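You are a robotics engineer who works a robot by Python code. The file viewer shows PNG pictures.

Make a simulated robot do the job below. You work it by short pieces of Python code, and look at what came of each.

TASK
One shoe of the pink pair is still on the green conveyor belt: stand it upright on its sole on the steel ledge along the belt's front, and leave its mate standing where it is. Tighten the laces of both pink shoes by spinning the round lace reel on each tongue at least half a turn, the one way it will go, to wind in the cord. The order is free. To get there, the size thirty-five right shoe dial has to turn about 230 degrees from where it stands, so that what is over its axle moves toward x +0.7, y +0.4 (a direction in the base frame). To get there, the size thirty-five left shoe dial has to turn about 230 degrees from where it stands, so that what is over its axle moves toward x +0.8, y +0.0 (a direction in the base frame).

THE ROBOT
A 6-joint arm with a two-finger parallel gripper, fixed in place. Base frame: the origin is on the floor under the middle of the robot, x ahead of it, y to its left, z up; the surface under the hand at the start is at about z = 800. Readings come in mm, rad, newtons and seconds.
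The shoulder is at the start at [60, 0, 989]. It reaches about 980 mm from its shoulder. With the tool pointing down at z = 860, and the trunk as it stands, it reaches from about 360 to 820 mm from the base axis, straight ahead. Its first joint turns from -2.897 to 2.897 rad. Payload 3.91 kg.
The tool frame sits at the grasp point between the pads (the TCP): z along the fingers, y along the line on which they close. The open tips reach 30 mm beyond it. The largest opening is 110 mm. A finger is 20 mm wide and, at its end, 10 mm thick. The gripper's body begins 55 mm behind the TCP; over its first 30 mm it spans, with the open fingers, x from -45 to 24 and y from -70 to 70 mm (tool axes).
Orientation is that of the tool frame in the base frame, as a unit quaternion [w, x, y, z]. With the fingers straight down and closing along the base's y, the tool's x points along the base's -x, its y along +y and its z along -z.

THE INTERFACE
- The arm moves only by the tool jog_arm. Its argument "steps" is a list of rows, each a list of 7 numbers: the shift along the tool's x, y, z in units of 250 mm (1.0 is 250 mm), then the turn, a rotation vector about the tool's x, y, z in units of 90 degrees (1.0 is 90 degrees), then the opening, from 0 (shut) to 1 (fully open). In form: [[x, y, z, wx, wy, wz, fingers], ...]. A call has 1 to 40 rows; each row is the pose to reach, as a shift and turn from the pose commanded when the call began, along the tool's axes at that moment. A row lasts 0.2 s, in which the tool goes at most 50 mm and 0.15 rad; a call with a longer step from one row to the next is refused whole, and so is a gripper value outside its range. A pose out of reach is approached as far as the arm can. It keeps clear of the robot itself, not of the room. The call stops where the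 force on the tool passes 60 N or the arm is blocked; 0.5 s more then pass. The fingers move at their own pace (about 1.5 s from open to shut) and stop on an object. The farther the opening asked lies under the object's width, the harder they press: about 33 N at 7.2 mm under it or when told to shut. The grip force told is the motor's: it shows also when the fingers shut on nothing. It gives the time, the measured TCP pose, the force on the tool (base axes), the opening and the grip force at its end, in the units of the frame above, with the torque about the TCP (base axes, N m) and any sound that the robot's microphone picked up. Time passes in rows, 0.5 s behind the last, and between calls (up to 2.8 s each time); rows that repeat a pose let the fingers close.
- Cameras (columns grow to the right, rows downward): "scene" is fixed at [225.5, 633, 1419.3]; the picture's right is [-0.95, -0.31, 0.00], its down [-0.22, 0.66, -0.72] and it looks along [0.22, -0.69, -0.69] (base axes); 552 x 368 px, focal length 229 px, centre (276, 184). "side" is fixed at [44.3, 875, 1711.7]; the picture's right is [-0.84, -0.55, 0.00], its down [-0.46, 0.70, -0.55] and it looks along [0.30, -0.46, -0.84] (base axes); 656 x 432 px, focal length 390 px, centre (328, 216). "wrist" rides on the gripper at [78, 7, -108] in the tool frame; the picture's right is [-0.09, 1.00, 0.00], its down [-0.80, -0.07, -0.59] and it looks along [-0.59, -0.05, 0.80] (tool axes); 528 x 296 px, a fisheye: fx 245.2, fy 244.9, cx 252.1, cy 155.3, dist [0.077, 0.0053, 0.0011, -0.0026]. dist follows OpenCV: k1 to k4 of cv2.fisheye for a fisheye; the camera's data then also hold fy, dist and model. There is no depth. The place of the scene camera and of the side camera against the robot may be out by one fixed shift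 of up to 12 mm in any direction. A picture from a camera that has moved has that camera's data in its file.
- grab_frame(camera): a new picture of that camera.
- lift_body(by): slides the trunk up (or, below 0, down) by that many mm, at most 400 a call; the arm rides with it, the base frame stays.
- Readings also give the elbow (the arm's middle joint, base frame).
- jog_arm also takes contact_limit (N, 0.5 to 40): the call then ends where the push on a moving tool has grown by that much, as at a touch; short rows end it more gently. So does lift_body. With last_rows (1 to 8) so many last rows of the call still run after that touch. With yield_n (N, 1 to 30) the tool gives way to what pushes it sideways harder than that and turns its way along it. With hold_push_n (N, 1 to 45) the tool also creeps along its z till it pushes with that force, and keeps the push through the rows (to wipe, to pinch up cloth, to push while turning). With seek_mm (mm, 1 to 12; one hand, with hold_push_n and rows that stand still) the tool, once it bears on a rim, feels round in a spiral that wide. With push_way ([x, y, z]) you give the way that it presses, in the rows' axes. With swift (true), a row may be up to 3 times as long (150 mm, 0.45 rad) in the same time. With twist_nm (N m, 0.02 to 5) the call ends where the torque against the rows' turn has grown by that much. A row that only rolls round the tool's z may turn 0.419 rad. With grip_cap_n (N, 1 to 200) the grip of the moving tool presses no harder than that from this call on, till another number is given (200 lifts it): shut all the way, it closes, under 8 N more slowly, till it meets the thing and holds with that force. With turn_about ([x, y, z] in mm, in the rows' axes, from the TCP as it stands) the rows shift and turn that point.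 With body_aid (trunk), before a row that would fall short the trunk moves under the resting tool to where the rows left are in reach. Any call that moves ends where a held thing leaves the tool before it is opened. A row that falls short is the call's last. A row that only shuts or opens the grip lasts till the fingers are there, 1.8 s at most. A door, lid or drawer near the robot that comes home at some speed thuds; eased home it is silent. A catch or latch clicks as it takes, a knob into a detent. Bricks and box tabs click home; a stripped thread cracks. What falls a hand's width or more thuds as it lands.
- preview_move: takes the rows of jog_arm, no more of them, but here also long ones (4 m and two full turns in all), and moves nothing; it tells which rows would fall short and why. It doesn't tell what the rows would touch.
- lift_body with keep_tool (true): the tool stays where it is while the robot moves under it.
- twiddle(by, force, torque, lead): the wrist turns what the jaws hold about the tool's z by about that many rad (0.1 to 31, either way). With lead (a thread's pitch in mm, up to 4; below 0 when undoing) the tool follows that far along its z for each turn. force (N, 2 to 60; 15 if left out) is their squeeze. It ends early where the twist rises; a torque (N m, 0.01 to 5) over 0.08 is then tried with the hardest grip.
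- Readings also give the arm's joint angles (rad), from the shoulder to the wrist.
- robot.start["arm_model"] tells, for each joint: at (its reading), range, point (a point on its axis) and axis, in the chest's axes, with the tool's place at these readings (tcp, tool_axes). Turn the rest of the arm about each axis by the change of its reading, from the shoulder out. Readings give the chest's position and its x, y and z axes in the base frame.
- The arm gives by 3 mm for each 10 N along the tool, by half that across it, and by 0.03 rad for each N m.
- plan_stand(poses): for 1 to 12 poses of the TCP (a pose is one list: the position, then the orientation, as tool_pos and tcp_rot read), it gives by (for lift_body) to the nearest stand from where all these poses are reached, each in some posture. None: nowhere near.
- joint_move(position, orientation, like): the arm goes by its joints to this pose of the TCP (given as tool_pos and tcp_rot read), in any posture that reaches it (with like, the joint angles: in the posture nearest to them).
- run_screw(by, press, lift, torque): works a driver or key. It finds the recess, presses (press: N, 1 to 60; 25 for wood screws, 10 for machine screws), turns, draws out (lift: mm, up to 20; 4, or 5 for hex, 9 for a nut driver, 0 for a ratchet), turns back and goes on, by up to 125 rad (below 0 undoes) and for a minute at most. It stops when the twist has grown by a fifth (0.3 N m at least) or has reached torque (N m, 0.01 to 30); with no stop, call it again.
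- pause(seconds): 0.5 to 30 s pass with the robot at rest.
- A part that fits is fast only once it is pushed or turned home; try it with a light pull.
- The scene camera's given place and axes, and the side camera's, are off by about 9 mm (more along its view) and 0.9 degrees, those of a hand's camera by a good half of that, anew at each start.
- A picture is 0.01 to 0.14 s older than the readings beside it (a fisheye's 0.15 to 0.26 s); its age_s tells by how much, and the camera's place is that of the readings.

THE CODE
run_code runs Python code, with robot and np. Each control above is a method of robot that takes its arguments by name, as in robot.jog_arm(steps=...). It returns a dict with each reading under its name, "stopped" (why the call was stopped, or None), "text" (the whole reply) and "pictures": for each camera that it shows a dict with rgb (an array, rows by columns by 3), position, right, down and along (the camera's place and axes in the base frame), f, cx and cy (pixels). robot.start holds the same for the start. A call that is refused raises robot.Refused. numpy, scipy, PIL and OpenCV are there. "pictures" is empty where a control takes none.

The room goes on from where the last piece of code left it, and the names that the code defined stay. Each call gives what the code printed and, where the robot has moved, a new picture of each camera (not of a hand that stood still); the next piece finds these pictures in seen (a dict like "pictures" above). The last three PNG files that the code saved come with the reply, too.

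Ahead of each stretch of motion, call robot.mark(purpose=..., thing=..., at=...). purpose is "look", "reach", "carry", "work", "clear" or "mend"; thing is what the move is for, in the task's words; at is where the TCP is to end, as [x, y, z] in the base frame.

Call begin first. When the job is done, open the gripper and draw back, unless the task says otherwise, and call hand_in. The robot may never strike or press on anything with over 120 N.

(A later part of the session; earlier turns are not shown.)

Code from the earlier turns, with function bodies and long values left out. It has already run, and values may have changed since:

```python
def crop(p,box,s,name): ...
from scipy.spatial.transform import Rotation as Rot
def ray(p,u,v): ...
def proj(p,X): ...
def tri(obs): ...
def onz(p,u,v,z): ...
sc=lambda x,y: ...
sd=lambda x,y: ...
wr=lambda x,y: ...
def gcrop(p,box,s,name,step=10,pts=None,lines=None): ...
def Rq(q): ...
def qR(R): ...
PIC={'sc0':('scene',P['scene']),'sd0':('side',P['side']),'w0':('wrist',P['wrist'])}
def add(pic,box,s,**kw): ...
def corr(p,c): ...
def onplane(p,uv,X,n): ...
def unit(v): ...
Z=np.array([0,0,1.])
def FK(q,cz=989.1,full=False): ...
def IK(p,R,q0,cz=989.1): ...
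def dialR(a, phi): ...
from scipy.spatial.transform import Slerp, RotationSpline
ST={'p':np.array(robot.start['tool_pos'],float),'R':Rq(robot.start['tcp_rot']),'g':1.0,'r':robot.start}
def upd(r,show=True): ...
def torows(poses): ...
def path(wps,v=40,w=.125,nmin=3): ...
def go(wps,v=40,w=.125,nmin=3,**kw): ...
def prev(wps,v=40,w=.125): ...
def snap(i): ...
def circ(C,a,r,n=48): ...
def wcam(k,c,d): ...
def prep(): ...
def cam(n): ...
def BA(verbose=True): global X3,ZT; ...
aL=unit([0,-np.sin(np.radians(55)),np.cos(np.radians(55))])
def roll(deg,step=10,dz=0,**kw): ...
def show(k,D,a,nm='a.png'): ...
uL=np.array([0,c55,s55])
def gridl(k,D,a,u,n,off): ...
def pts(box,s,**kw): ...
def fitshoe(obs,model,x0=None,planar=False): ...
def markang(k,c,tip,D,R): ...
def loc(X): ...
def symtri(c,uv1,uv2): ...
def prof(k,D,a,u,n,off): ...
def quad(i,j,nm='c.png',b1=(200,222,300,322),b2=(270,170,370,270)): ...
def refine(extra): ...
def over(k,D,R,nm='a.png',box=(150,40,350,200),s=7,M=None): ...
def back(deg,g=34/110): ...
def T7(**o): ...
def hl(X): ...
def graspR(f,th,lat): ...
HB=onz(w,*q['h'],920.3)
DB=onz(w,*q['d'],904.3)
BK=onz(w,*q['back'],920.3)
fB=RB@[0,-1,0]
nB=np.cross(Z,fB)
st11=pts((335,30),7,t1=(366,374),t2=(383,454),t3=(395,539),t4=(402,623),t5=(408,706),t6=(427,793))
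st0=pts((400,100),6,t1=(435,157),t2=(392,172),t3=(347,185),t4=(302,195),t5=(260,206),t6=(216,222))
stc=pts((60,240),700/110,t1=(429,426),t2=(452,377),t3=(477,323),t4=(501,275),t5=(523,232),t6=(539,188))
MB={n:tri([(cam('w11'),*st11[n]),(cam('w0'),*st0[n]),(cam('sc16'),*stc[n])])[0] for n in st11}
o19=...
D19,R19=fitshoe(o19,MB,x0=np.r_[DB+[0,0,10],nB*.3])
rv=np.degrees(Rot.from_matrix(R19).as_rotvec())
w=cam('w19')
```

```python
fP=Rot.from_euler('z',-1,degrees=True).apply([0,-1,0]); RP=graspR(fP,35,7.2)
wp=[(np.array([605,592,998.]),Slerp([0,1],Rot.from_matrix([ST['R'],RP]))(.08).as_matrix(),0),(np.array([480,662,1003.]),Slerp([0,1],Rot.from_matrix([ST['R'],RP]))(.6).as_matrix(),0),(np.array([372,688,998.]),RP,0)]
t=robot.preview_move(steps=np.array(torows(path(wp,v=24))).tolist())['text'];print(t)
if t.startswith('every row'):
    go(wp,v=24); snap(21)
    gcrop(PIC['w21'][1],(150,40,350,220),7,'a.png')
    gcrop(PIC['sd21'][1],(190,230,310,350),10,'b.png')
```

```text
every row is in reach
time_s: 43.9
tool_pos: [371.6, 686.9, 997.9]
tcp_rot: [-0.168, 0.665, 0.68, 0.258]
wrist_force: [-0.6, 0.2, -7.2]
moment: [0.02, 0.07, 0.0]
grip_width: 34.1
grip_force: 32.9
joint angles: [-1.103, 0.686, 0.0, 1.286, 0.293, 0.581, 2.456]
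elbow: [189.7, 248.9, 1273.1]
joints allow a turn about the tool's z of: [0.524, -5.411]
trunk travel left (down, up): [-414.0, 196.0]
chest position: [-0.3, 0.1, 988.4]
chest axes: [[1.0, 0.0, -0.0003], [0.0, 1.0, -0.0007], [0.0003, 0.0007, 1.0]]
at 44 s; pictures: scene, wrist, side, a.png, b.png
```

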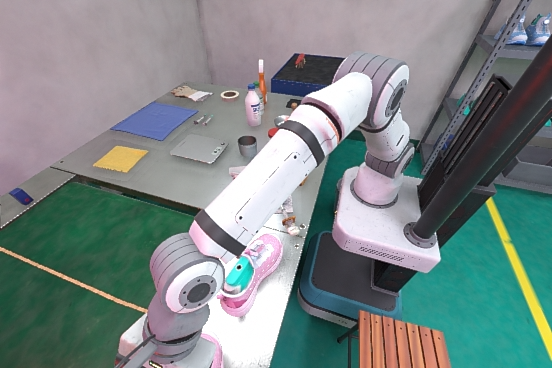

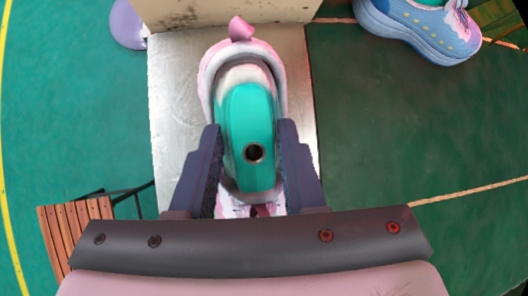

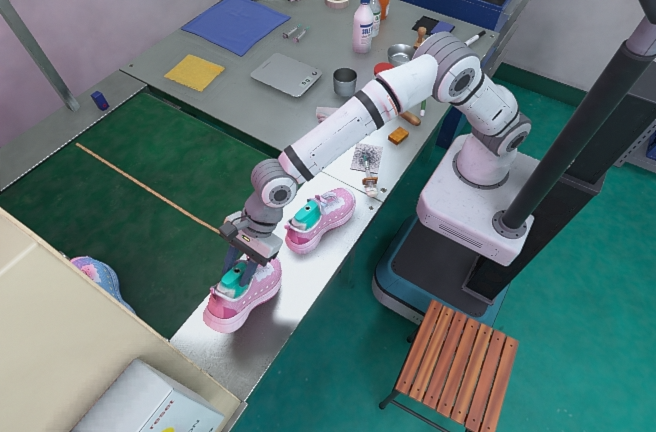

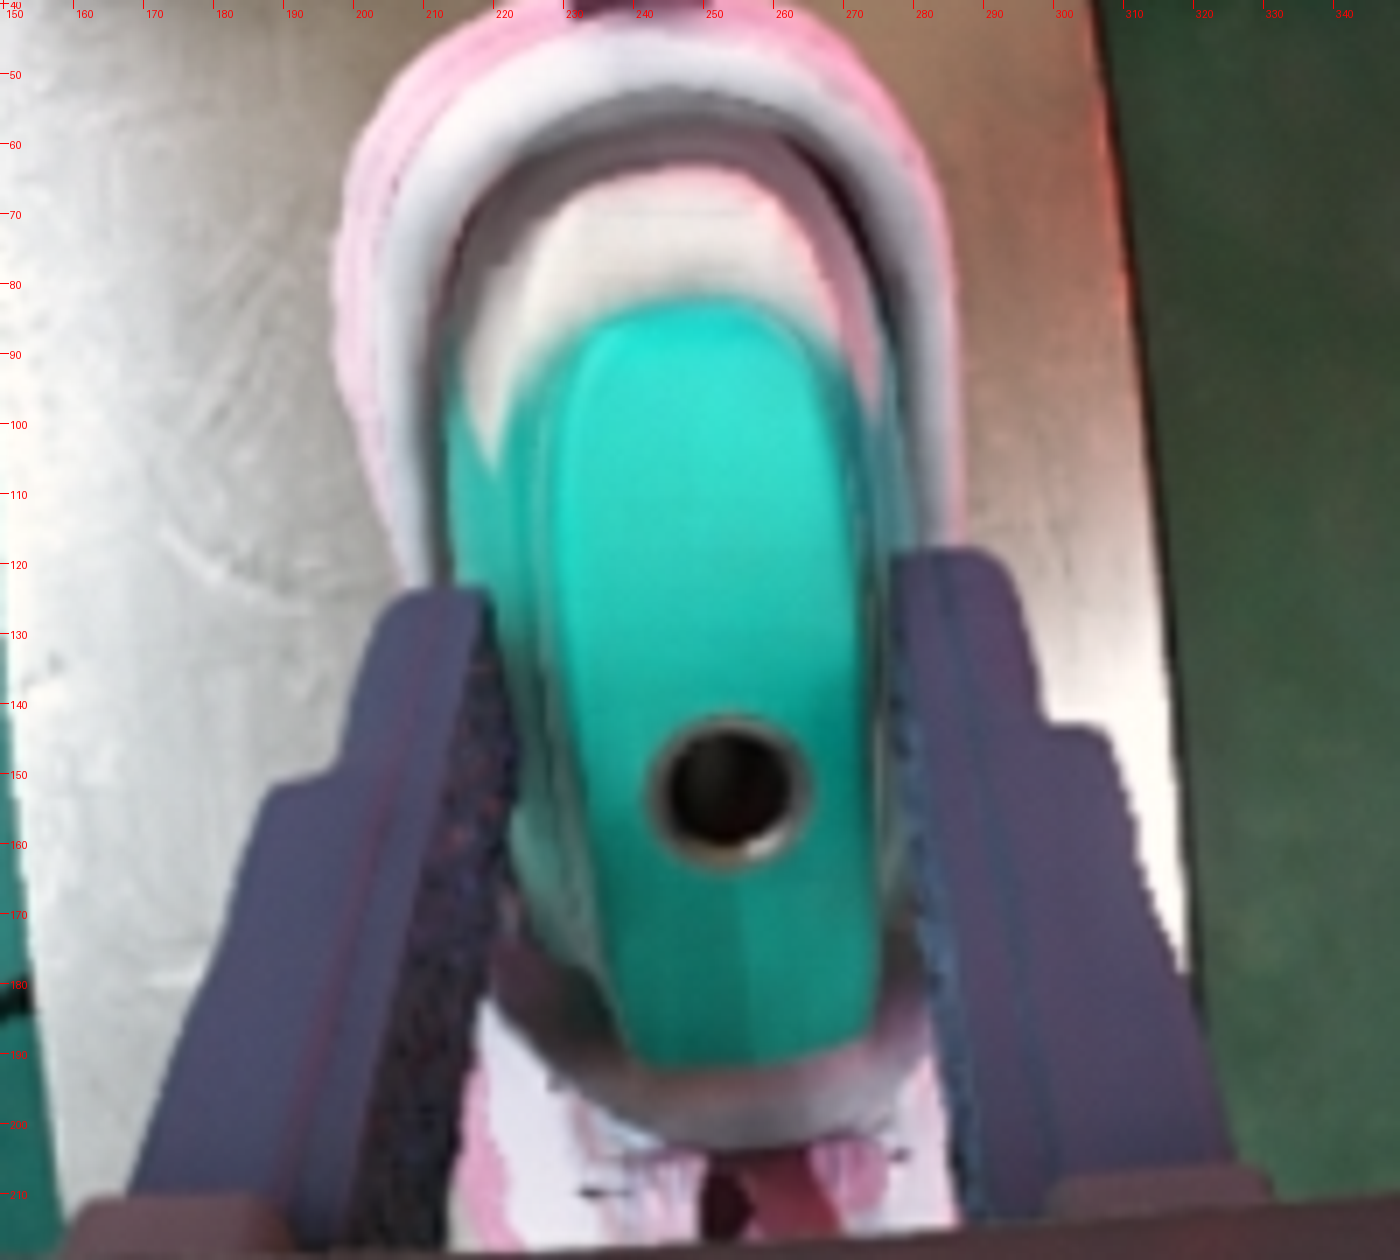

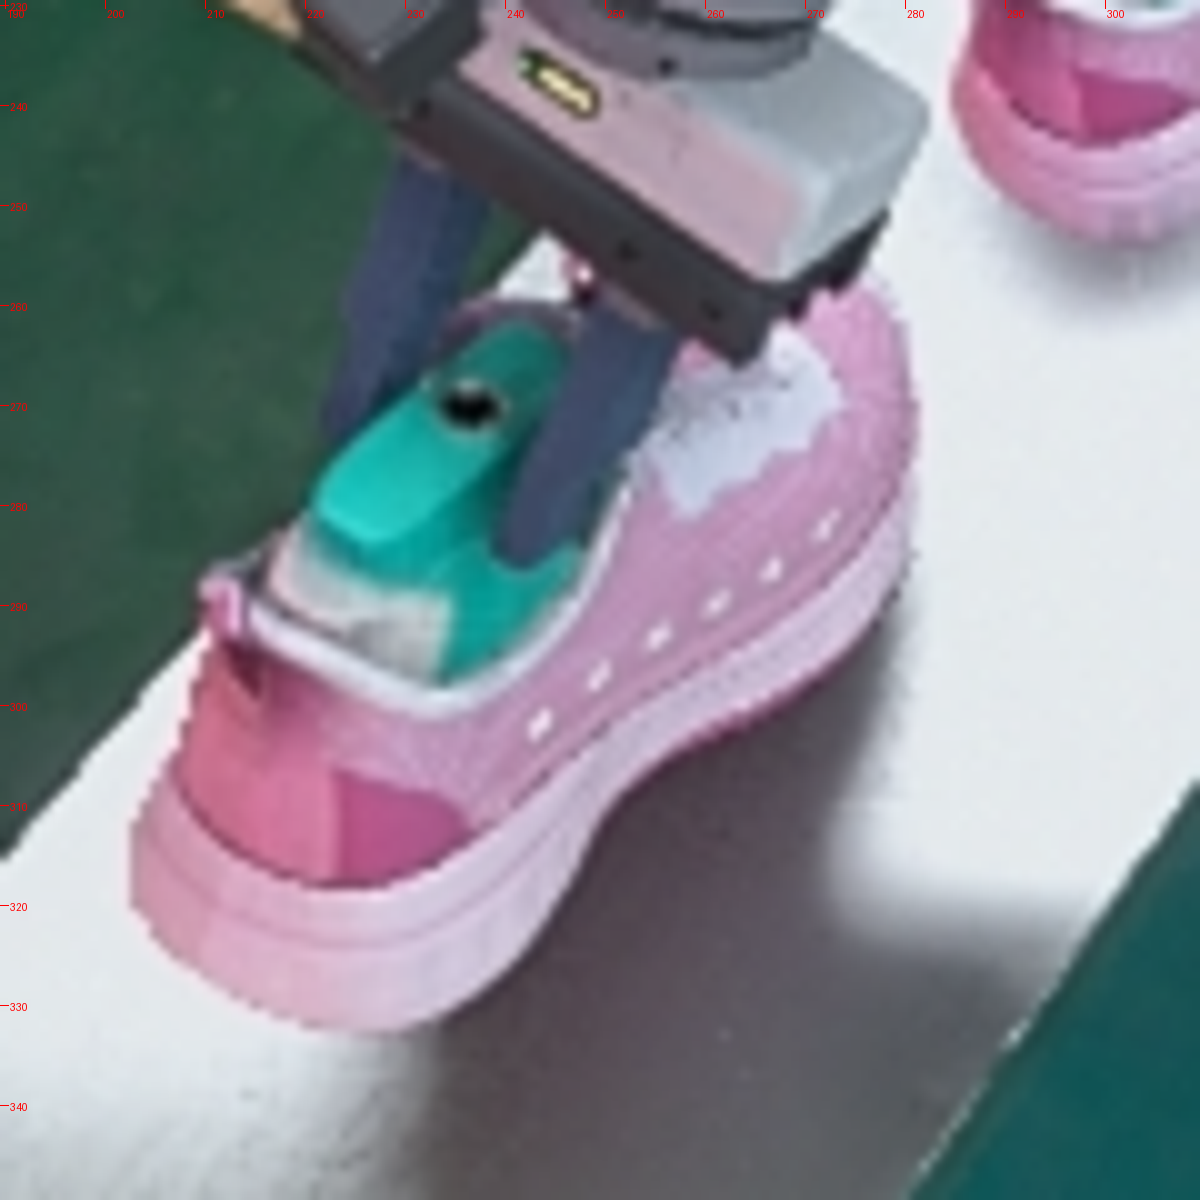

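```python
o21={'w21':pts((150,40),7,hole=(730,792),back=(700,298)),'sd21':pts((190,230),10,hole=(468,407),t1=(539,724),t2=(598,676),t3=(657,637),t4=(716,602),t5=(770,569),t6=(826,523),ht=(222,592))}
D21,R21=fitshoe(o21,MB,x0=np.r_[372,640,960,.3,.1,-.45])
f=R21@fB;n=R21@nB;print('pitch',np.degrees(np.arcsin(-f[2])),'yaw',np.degrees(np.arctan2(f[0],-f[1])),'n',n,np.degrees(np.arcsin(n[2])))
w=cam('w21');piv=w['tp']+w['tR']@[-10,0,30];v=R21.T@(piv-D21)+DB-HB;pv=np.array([v@fB,v[2]]);print('pivot',piv,pv)
sole=np.array([(169,-104),(150,-117),(125,-124),(100,-126.3),(-55,-126.3)])-pv
hh=lambda t:np.max(sole[:,0]*np.sin(t)-sole[:,1]*np.cos(t))
t0=np.arcsin(-f[2]);y=0;ROLL=[]
for t in np.linspace(t0,0,7): ROLL.append((y,hh(t)));y+=hh(t-t0/12)*t0/6
print(np.array(ROLL),'gap',piv[2]-801.2-hh(t0))
```

```text
dial [375.052 643.449 955.06 ] rot deg [ 21.042   2.506 -26.954] rms 0.4946132228654483
pitch 20.85603957489028 yaw 0.00850036732782751 n [ 0.999 -0.015  0.04 ] 2.2878612342413143
pivot [374.874 696.402 967.955] [  3.108 -22.789]
[[  0.    140.335]
 [  8.319 133.788]
 [ 16.226 127.536]
 [ 23.786 121.602]
 [ 30.974 115.22 ]
 [ 37.762 109.195]
 [ 44.217 103.511]] gap 26.419771617664225
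at 44 s; pictures: none, as the robot has not moved
```

```python
RP2=graspR(fP,35,5.2);ST['p'],ST['R']=w['tp'].copy(),w['tR'].copy()
tcp=lambda y,h:np.array([piv[0],piv[1]+8+y,801.2+h])-RP2@[-10,0,30]
wp=[(tcp(-1,ROLL[0][1]+5),RP2,0)]+[(tcp(y,h),RP2,0) for y,h in ROLL[1:-1:2]]+[(tcp(ROLL[-1][0]-1,ROLL[-1][1]-1),RP2,0)]
robot.mark(purpose='carry',thing='pink shoe from the conveyor belt',at=wp[-1][0].tolist())
go(wp,v=7,contact_limit=12); snap(22)
gcrop(PIC['w22'][1],(150,40,350,220),7,'a.png')
gcrop(PIC['sd22'][1],(190,230,310,350),10,'b.png')
```

```text
time_s: 47.1
tool_pos: [371.8, 718.7, 956.5]
tcp_rot: [-0.179, 0.668, 0.678, 0.247]
wrist_force: [0.1, -0.3, -4.8]
moment: [-0.03, 0.06, -0.04]
grip_width: 33.9
grip_force: 32.9
joint angles: [-1.115, 0.805, 0.0, 1.178, 0.323, 0.583, 2.454]
elbow: [196.6, 281.3, 1236.5]
joints allow a turn about the tool's z of: [0.524, -5.411]
trunk travel left (down, up): [-414.0, 196.0]
chest position: [-0.3, 0.2, 988.3]
chest axes: [[1.0, 0.0, -0.0003], [0.0, 1.0, -0.0008], [0.0003, 0.0008, 1.0]]
stopped in row 11: the force on the tool changed by as much as was asked; the commanded pose now lies on the row's line, as far along as the tool got
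at 47 s; pictures: scene, wrist, side, a.png, b.png
```

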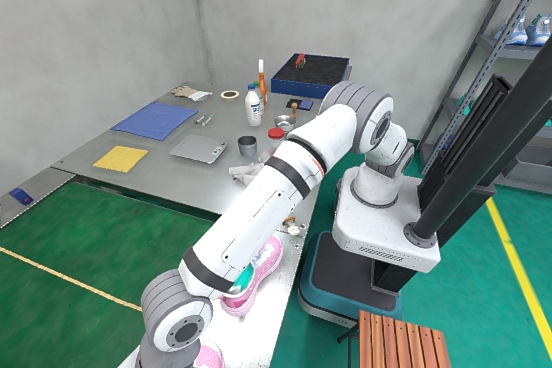

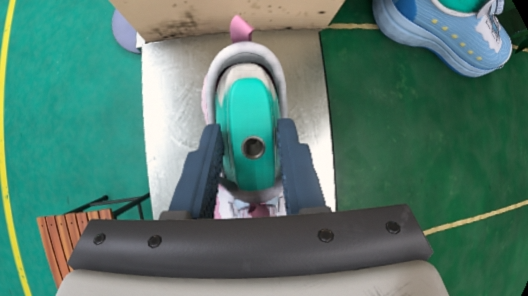

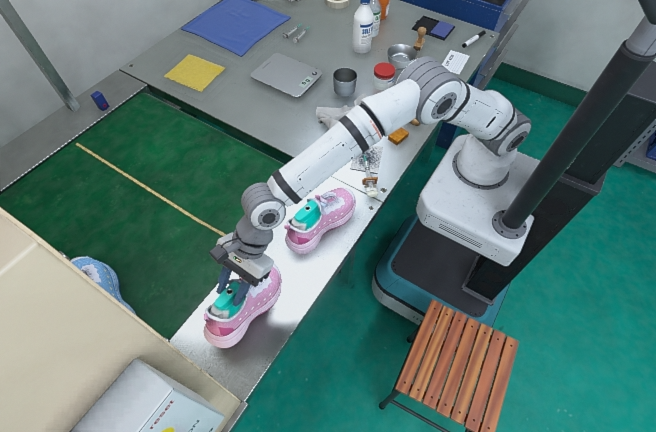

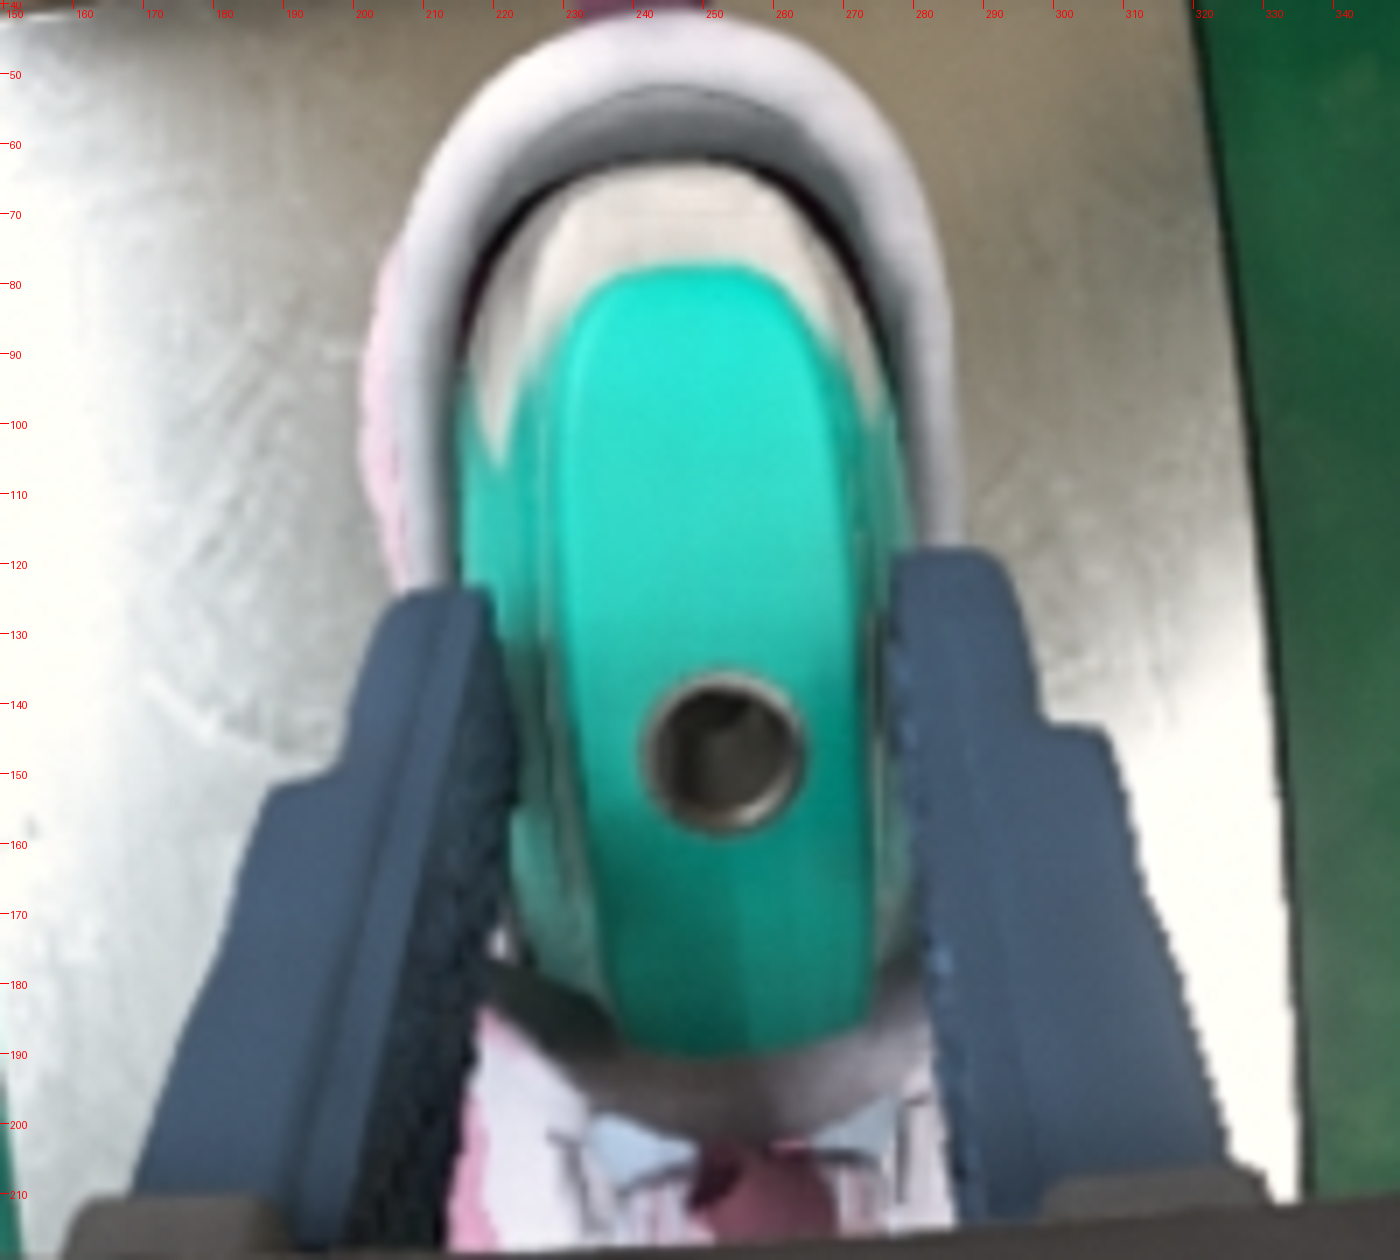

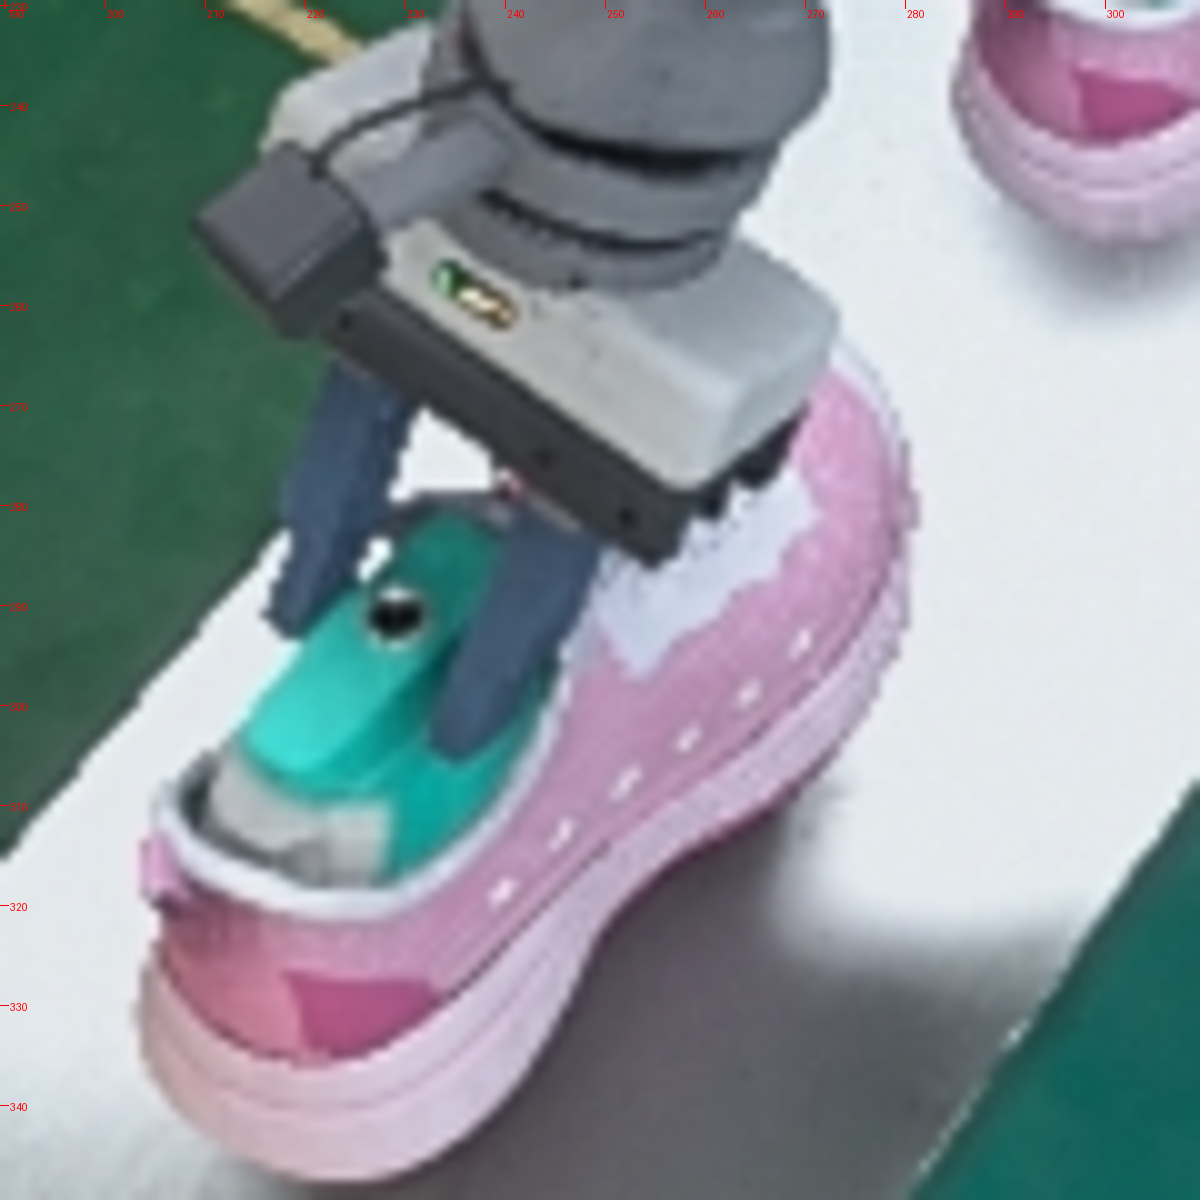

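```python
e=wp[-1][0].copy();print(e);e[2]=936.3;e[1]-=1.5
go([((ST['p']+e)/2+[0,0,.3],RP2,0),(e,RP2,0)],v=6); snap(23)
gcrop(PIC['w23'][1],(150,40,350,220),7,'a.png')
gcrop(PIC['sd23'][1],(190,250,310,370),10,'b.png')
```

```text
[371.97  738.652 933.896]
time_s: 48.8
tool_pos: [375.2, 738.5, 943.0]
tcp_rot: [-0.181, 0.668, 0.678, 0.25]
wrist_force: [2.4, 5.1, 3.3]
moment: [0.12, 0.06, 0.03]
grip_width: 33.6
grip_force: 32.8
joint angles: [-1.124, 0.873, 0.0, 1.094, 0.316, 0.592, 2.47]
elbow: [201.6, 301.5, 1216.1]
joints allow a turn about the tool's z of: [0.524, -5.411]
trunk travel left (down, up): [-414.0, 196.0]
chest position: [0.4, -0.2, 988.4]
chest axes: [[1.0, 0.0, -0.0001], [0.0, 1.0, -0.0004], [0.0001, 0.0004, 1.0]]
at 49 s; pictures: scene, wrist, side, a.png, b.png
```

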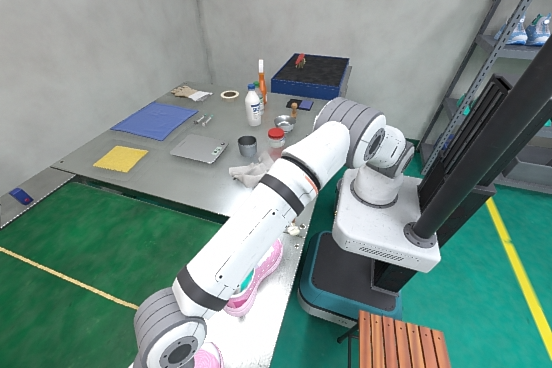

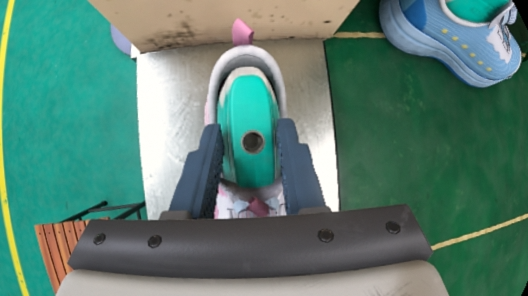

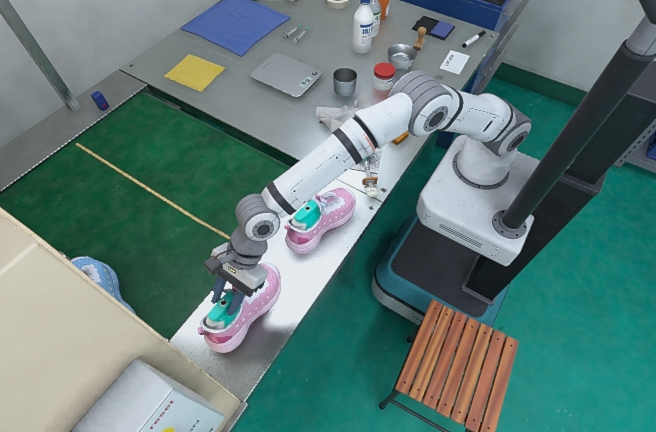

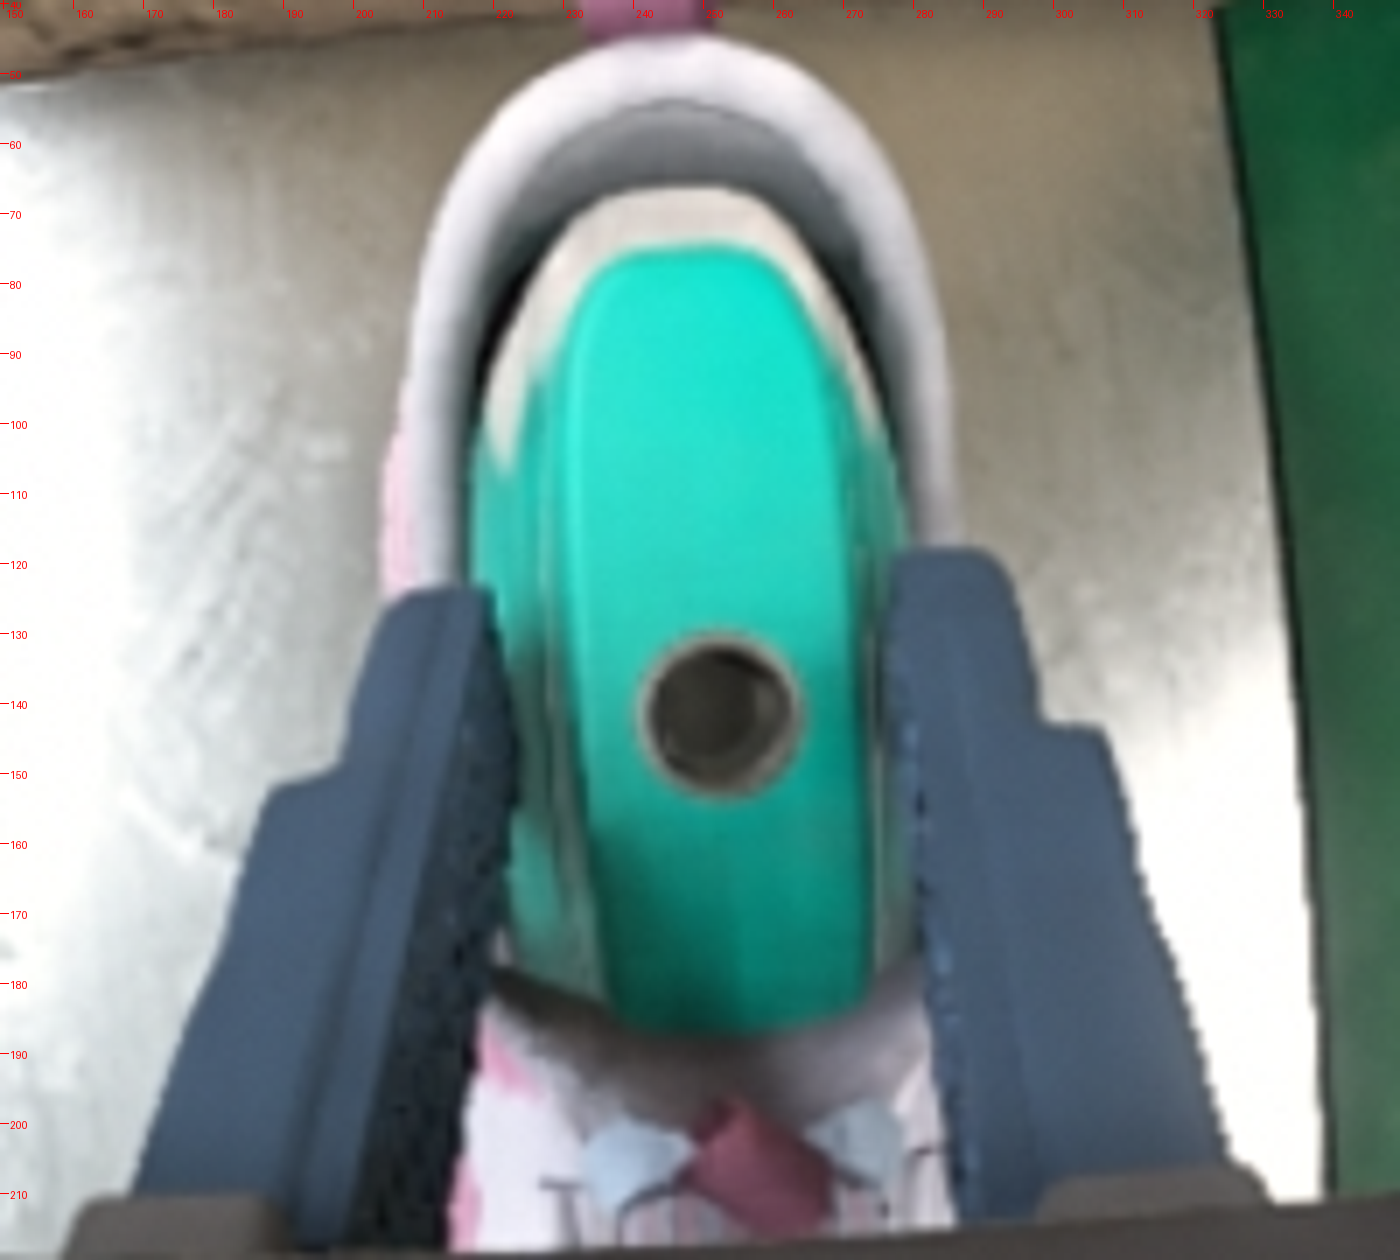

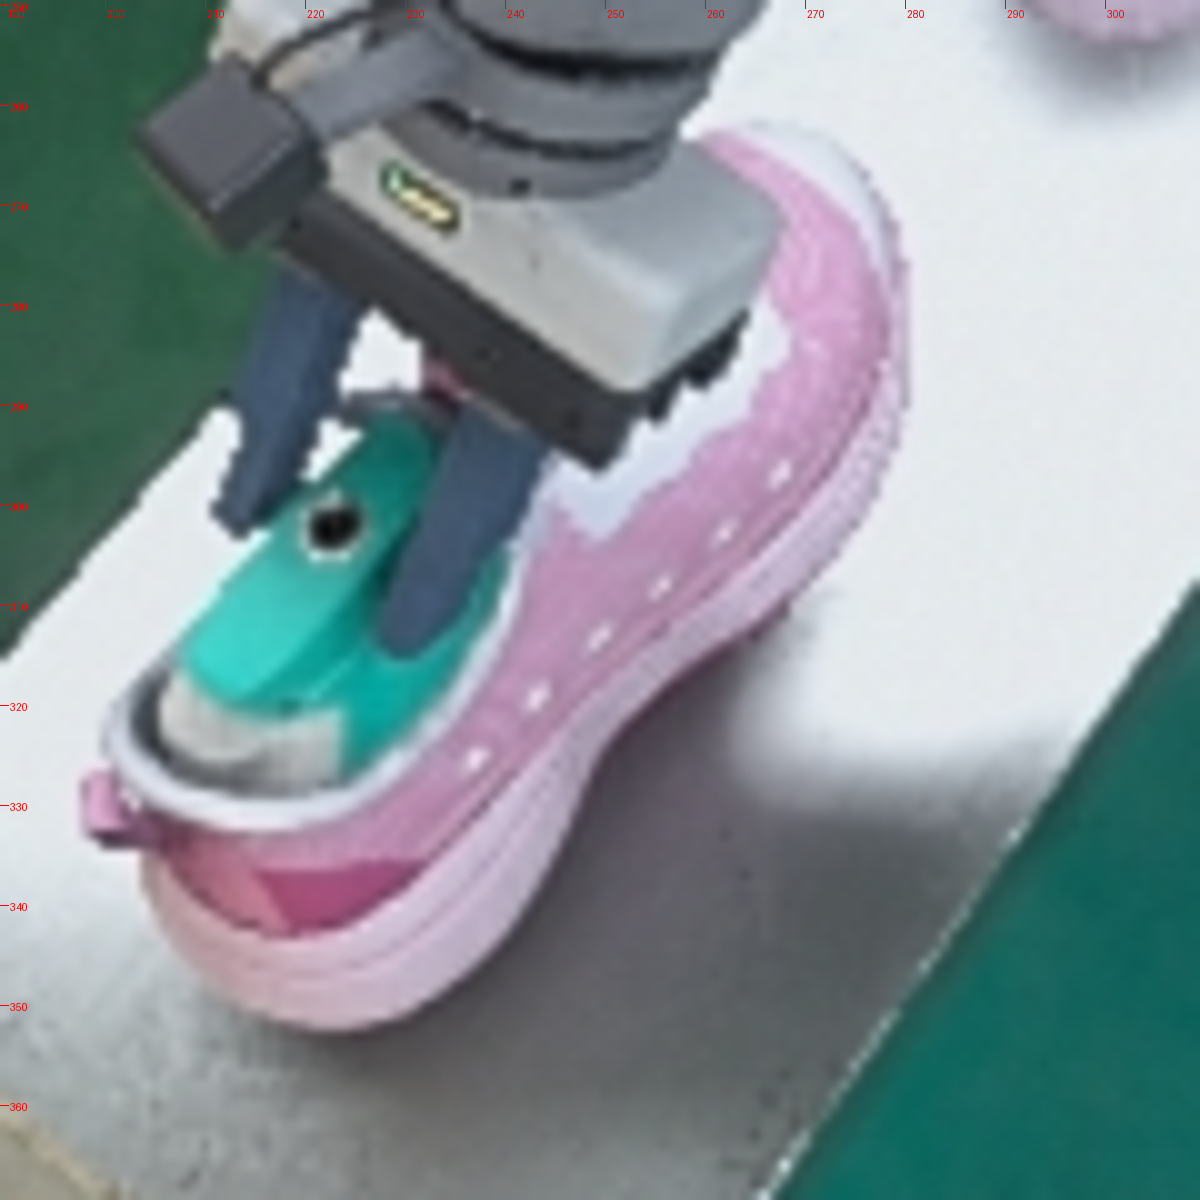

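```python
o23={'w23':pts((150,40),7,hole=(720,716),back=(690,243)),'sd23':pts((190,250),10,hole=(333,526),t1=(474,761),t2=(538,696),t3=(599,636),t4=(661,585),t5=(722,532),t6=(779,473),ht=(102,803))}
D23,R23=fitshoe(o23,MB,x0=np.r_[372,690,915,0,0,-.45])
f=R23@fB;n=R23@nB;print('pitch',np.degrees(np.arcsin(-f[2])),'yaw',np.degrees(np.arctan2(f[0],-f[1])),'roll',np.degrees(np.arcsin(n[2])),'hole',D23+R23@(HB-DB))
```

```text
dial [376.303 692.037 915.537] rot deg [  1.677  -0.567 -28.245] rms 0.3463781431340407
pitch 1.496423227577654 yaw -1.4152527504280485 roll 0.9127596837423505 hole [377.844 748.76  933.029]
at 49 s; pictures: none, as the robot has not moved
```

```python
robot.mark(purpose='clear',thing='pink shoe from the conveyor belt',at=(ST['p']-ST['R'][:,2]*45).tolist())
d=ST['R'].T@[.5,2.5,2.5]/250
upd(robot.jog_arm(steps=[[*d,0,0,0,.27],[*d,0,0,0,52/110]]));ST['g']=52/110; snap(24)
gcrop(PIC['w24'][1],(150,40,350,220),7,'b.png')
a2=Rot.from_euler('z',-1.4,degrees=True).apply(aL);u2=Rot.from_euler('z',-1.4,degrees=True).apply(uL);D2=np.array([375,694,913.])
print(np.linalg.norm(ST['r']['wrist_force']))
if np.linalg.norm(ST['r']['wrist_force'])<3:
    robot.mark(purpose='reach',thing='lace reel of the pink shoe from the belt',at=(D2+a2*21.5).tolist())
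    go([(ST['p']-ST['R'][:,2]*42,ST['R'],52/110),(D2+a2*52+u2*22,dialR(a2,-12),48/110),(D2+a2*44,dialR(a2,-38),34/110)],v=16,w=.11); snap(25)
    R2=Rot.from_euler('z',-1.4,degrees=True).as_matrix();over('w25',D2,R2)
    gcrop(PIC['sd25'][1],(190,250,310,370),10,'c.png')
```

```text
time_s: 50.0
tool_pos: [373.0, 740.0, 940.2]
tcp_rot: [-0.18, 0.67, 0.678, 0.244]
wrist_force: [-0.5, -1.0, 0.8]
moment: [0.0, 0.0, -0.01]
grip_width: 51.8
grip_force: 0.1
joint angles: [-1.126, 0.885, 0.0, 1.077, 0.307, 0.607, 2.482]
elbow: [199.6, 300.7, 1214.7]
joints allow a turn about the tool's z of: [0.524, -5.411]
trunk travel left (down, up): [-414.0, 196.0]
chest position: [0.4, -0.4, 988.4]
chest axes: [[1.0, 0.0, -0.0001], [0.0, 1.0, -0.0002], [0.0001, 0.0002, 1.0]]
1.374772708486752
time_s: 52.9
tool_pos: [374.6, 658.8, 936.7]
tcp_rot: [-0.196, 0.398, 0.793, 0.418]
wrist_force: [0.4, 0.1, 0.3]
moment: [-0.01, 0.01, 0.0]
grip_width: 34.1
grip_force: 0.1
joint angles: [-1.007, 0.681, 0.0, 1.628, 1.689, 0.436, 0.445]
elbow: [211.0, 238.6, 1277.7]
joints allow a turn about the tool's z of: [2.618, -3.316]
trunk travel left (down, up): [-414.0, 196.0]
chest position: [0.3, -0.5, 988.4]
chest axes: [[1.0, 0.0, 0.0], [0.0, 1.0, -0.0001], [0.0, 0.0001, 1.0]]
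dial in tool [ 0.973  0.947 42.839] axis [-0.001  0.001 -1.   ]
at 53 s; pictures: scene, wrist, side, b.png, a.png, c.png
```

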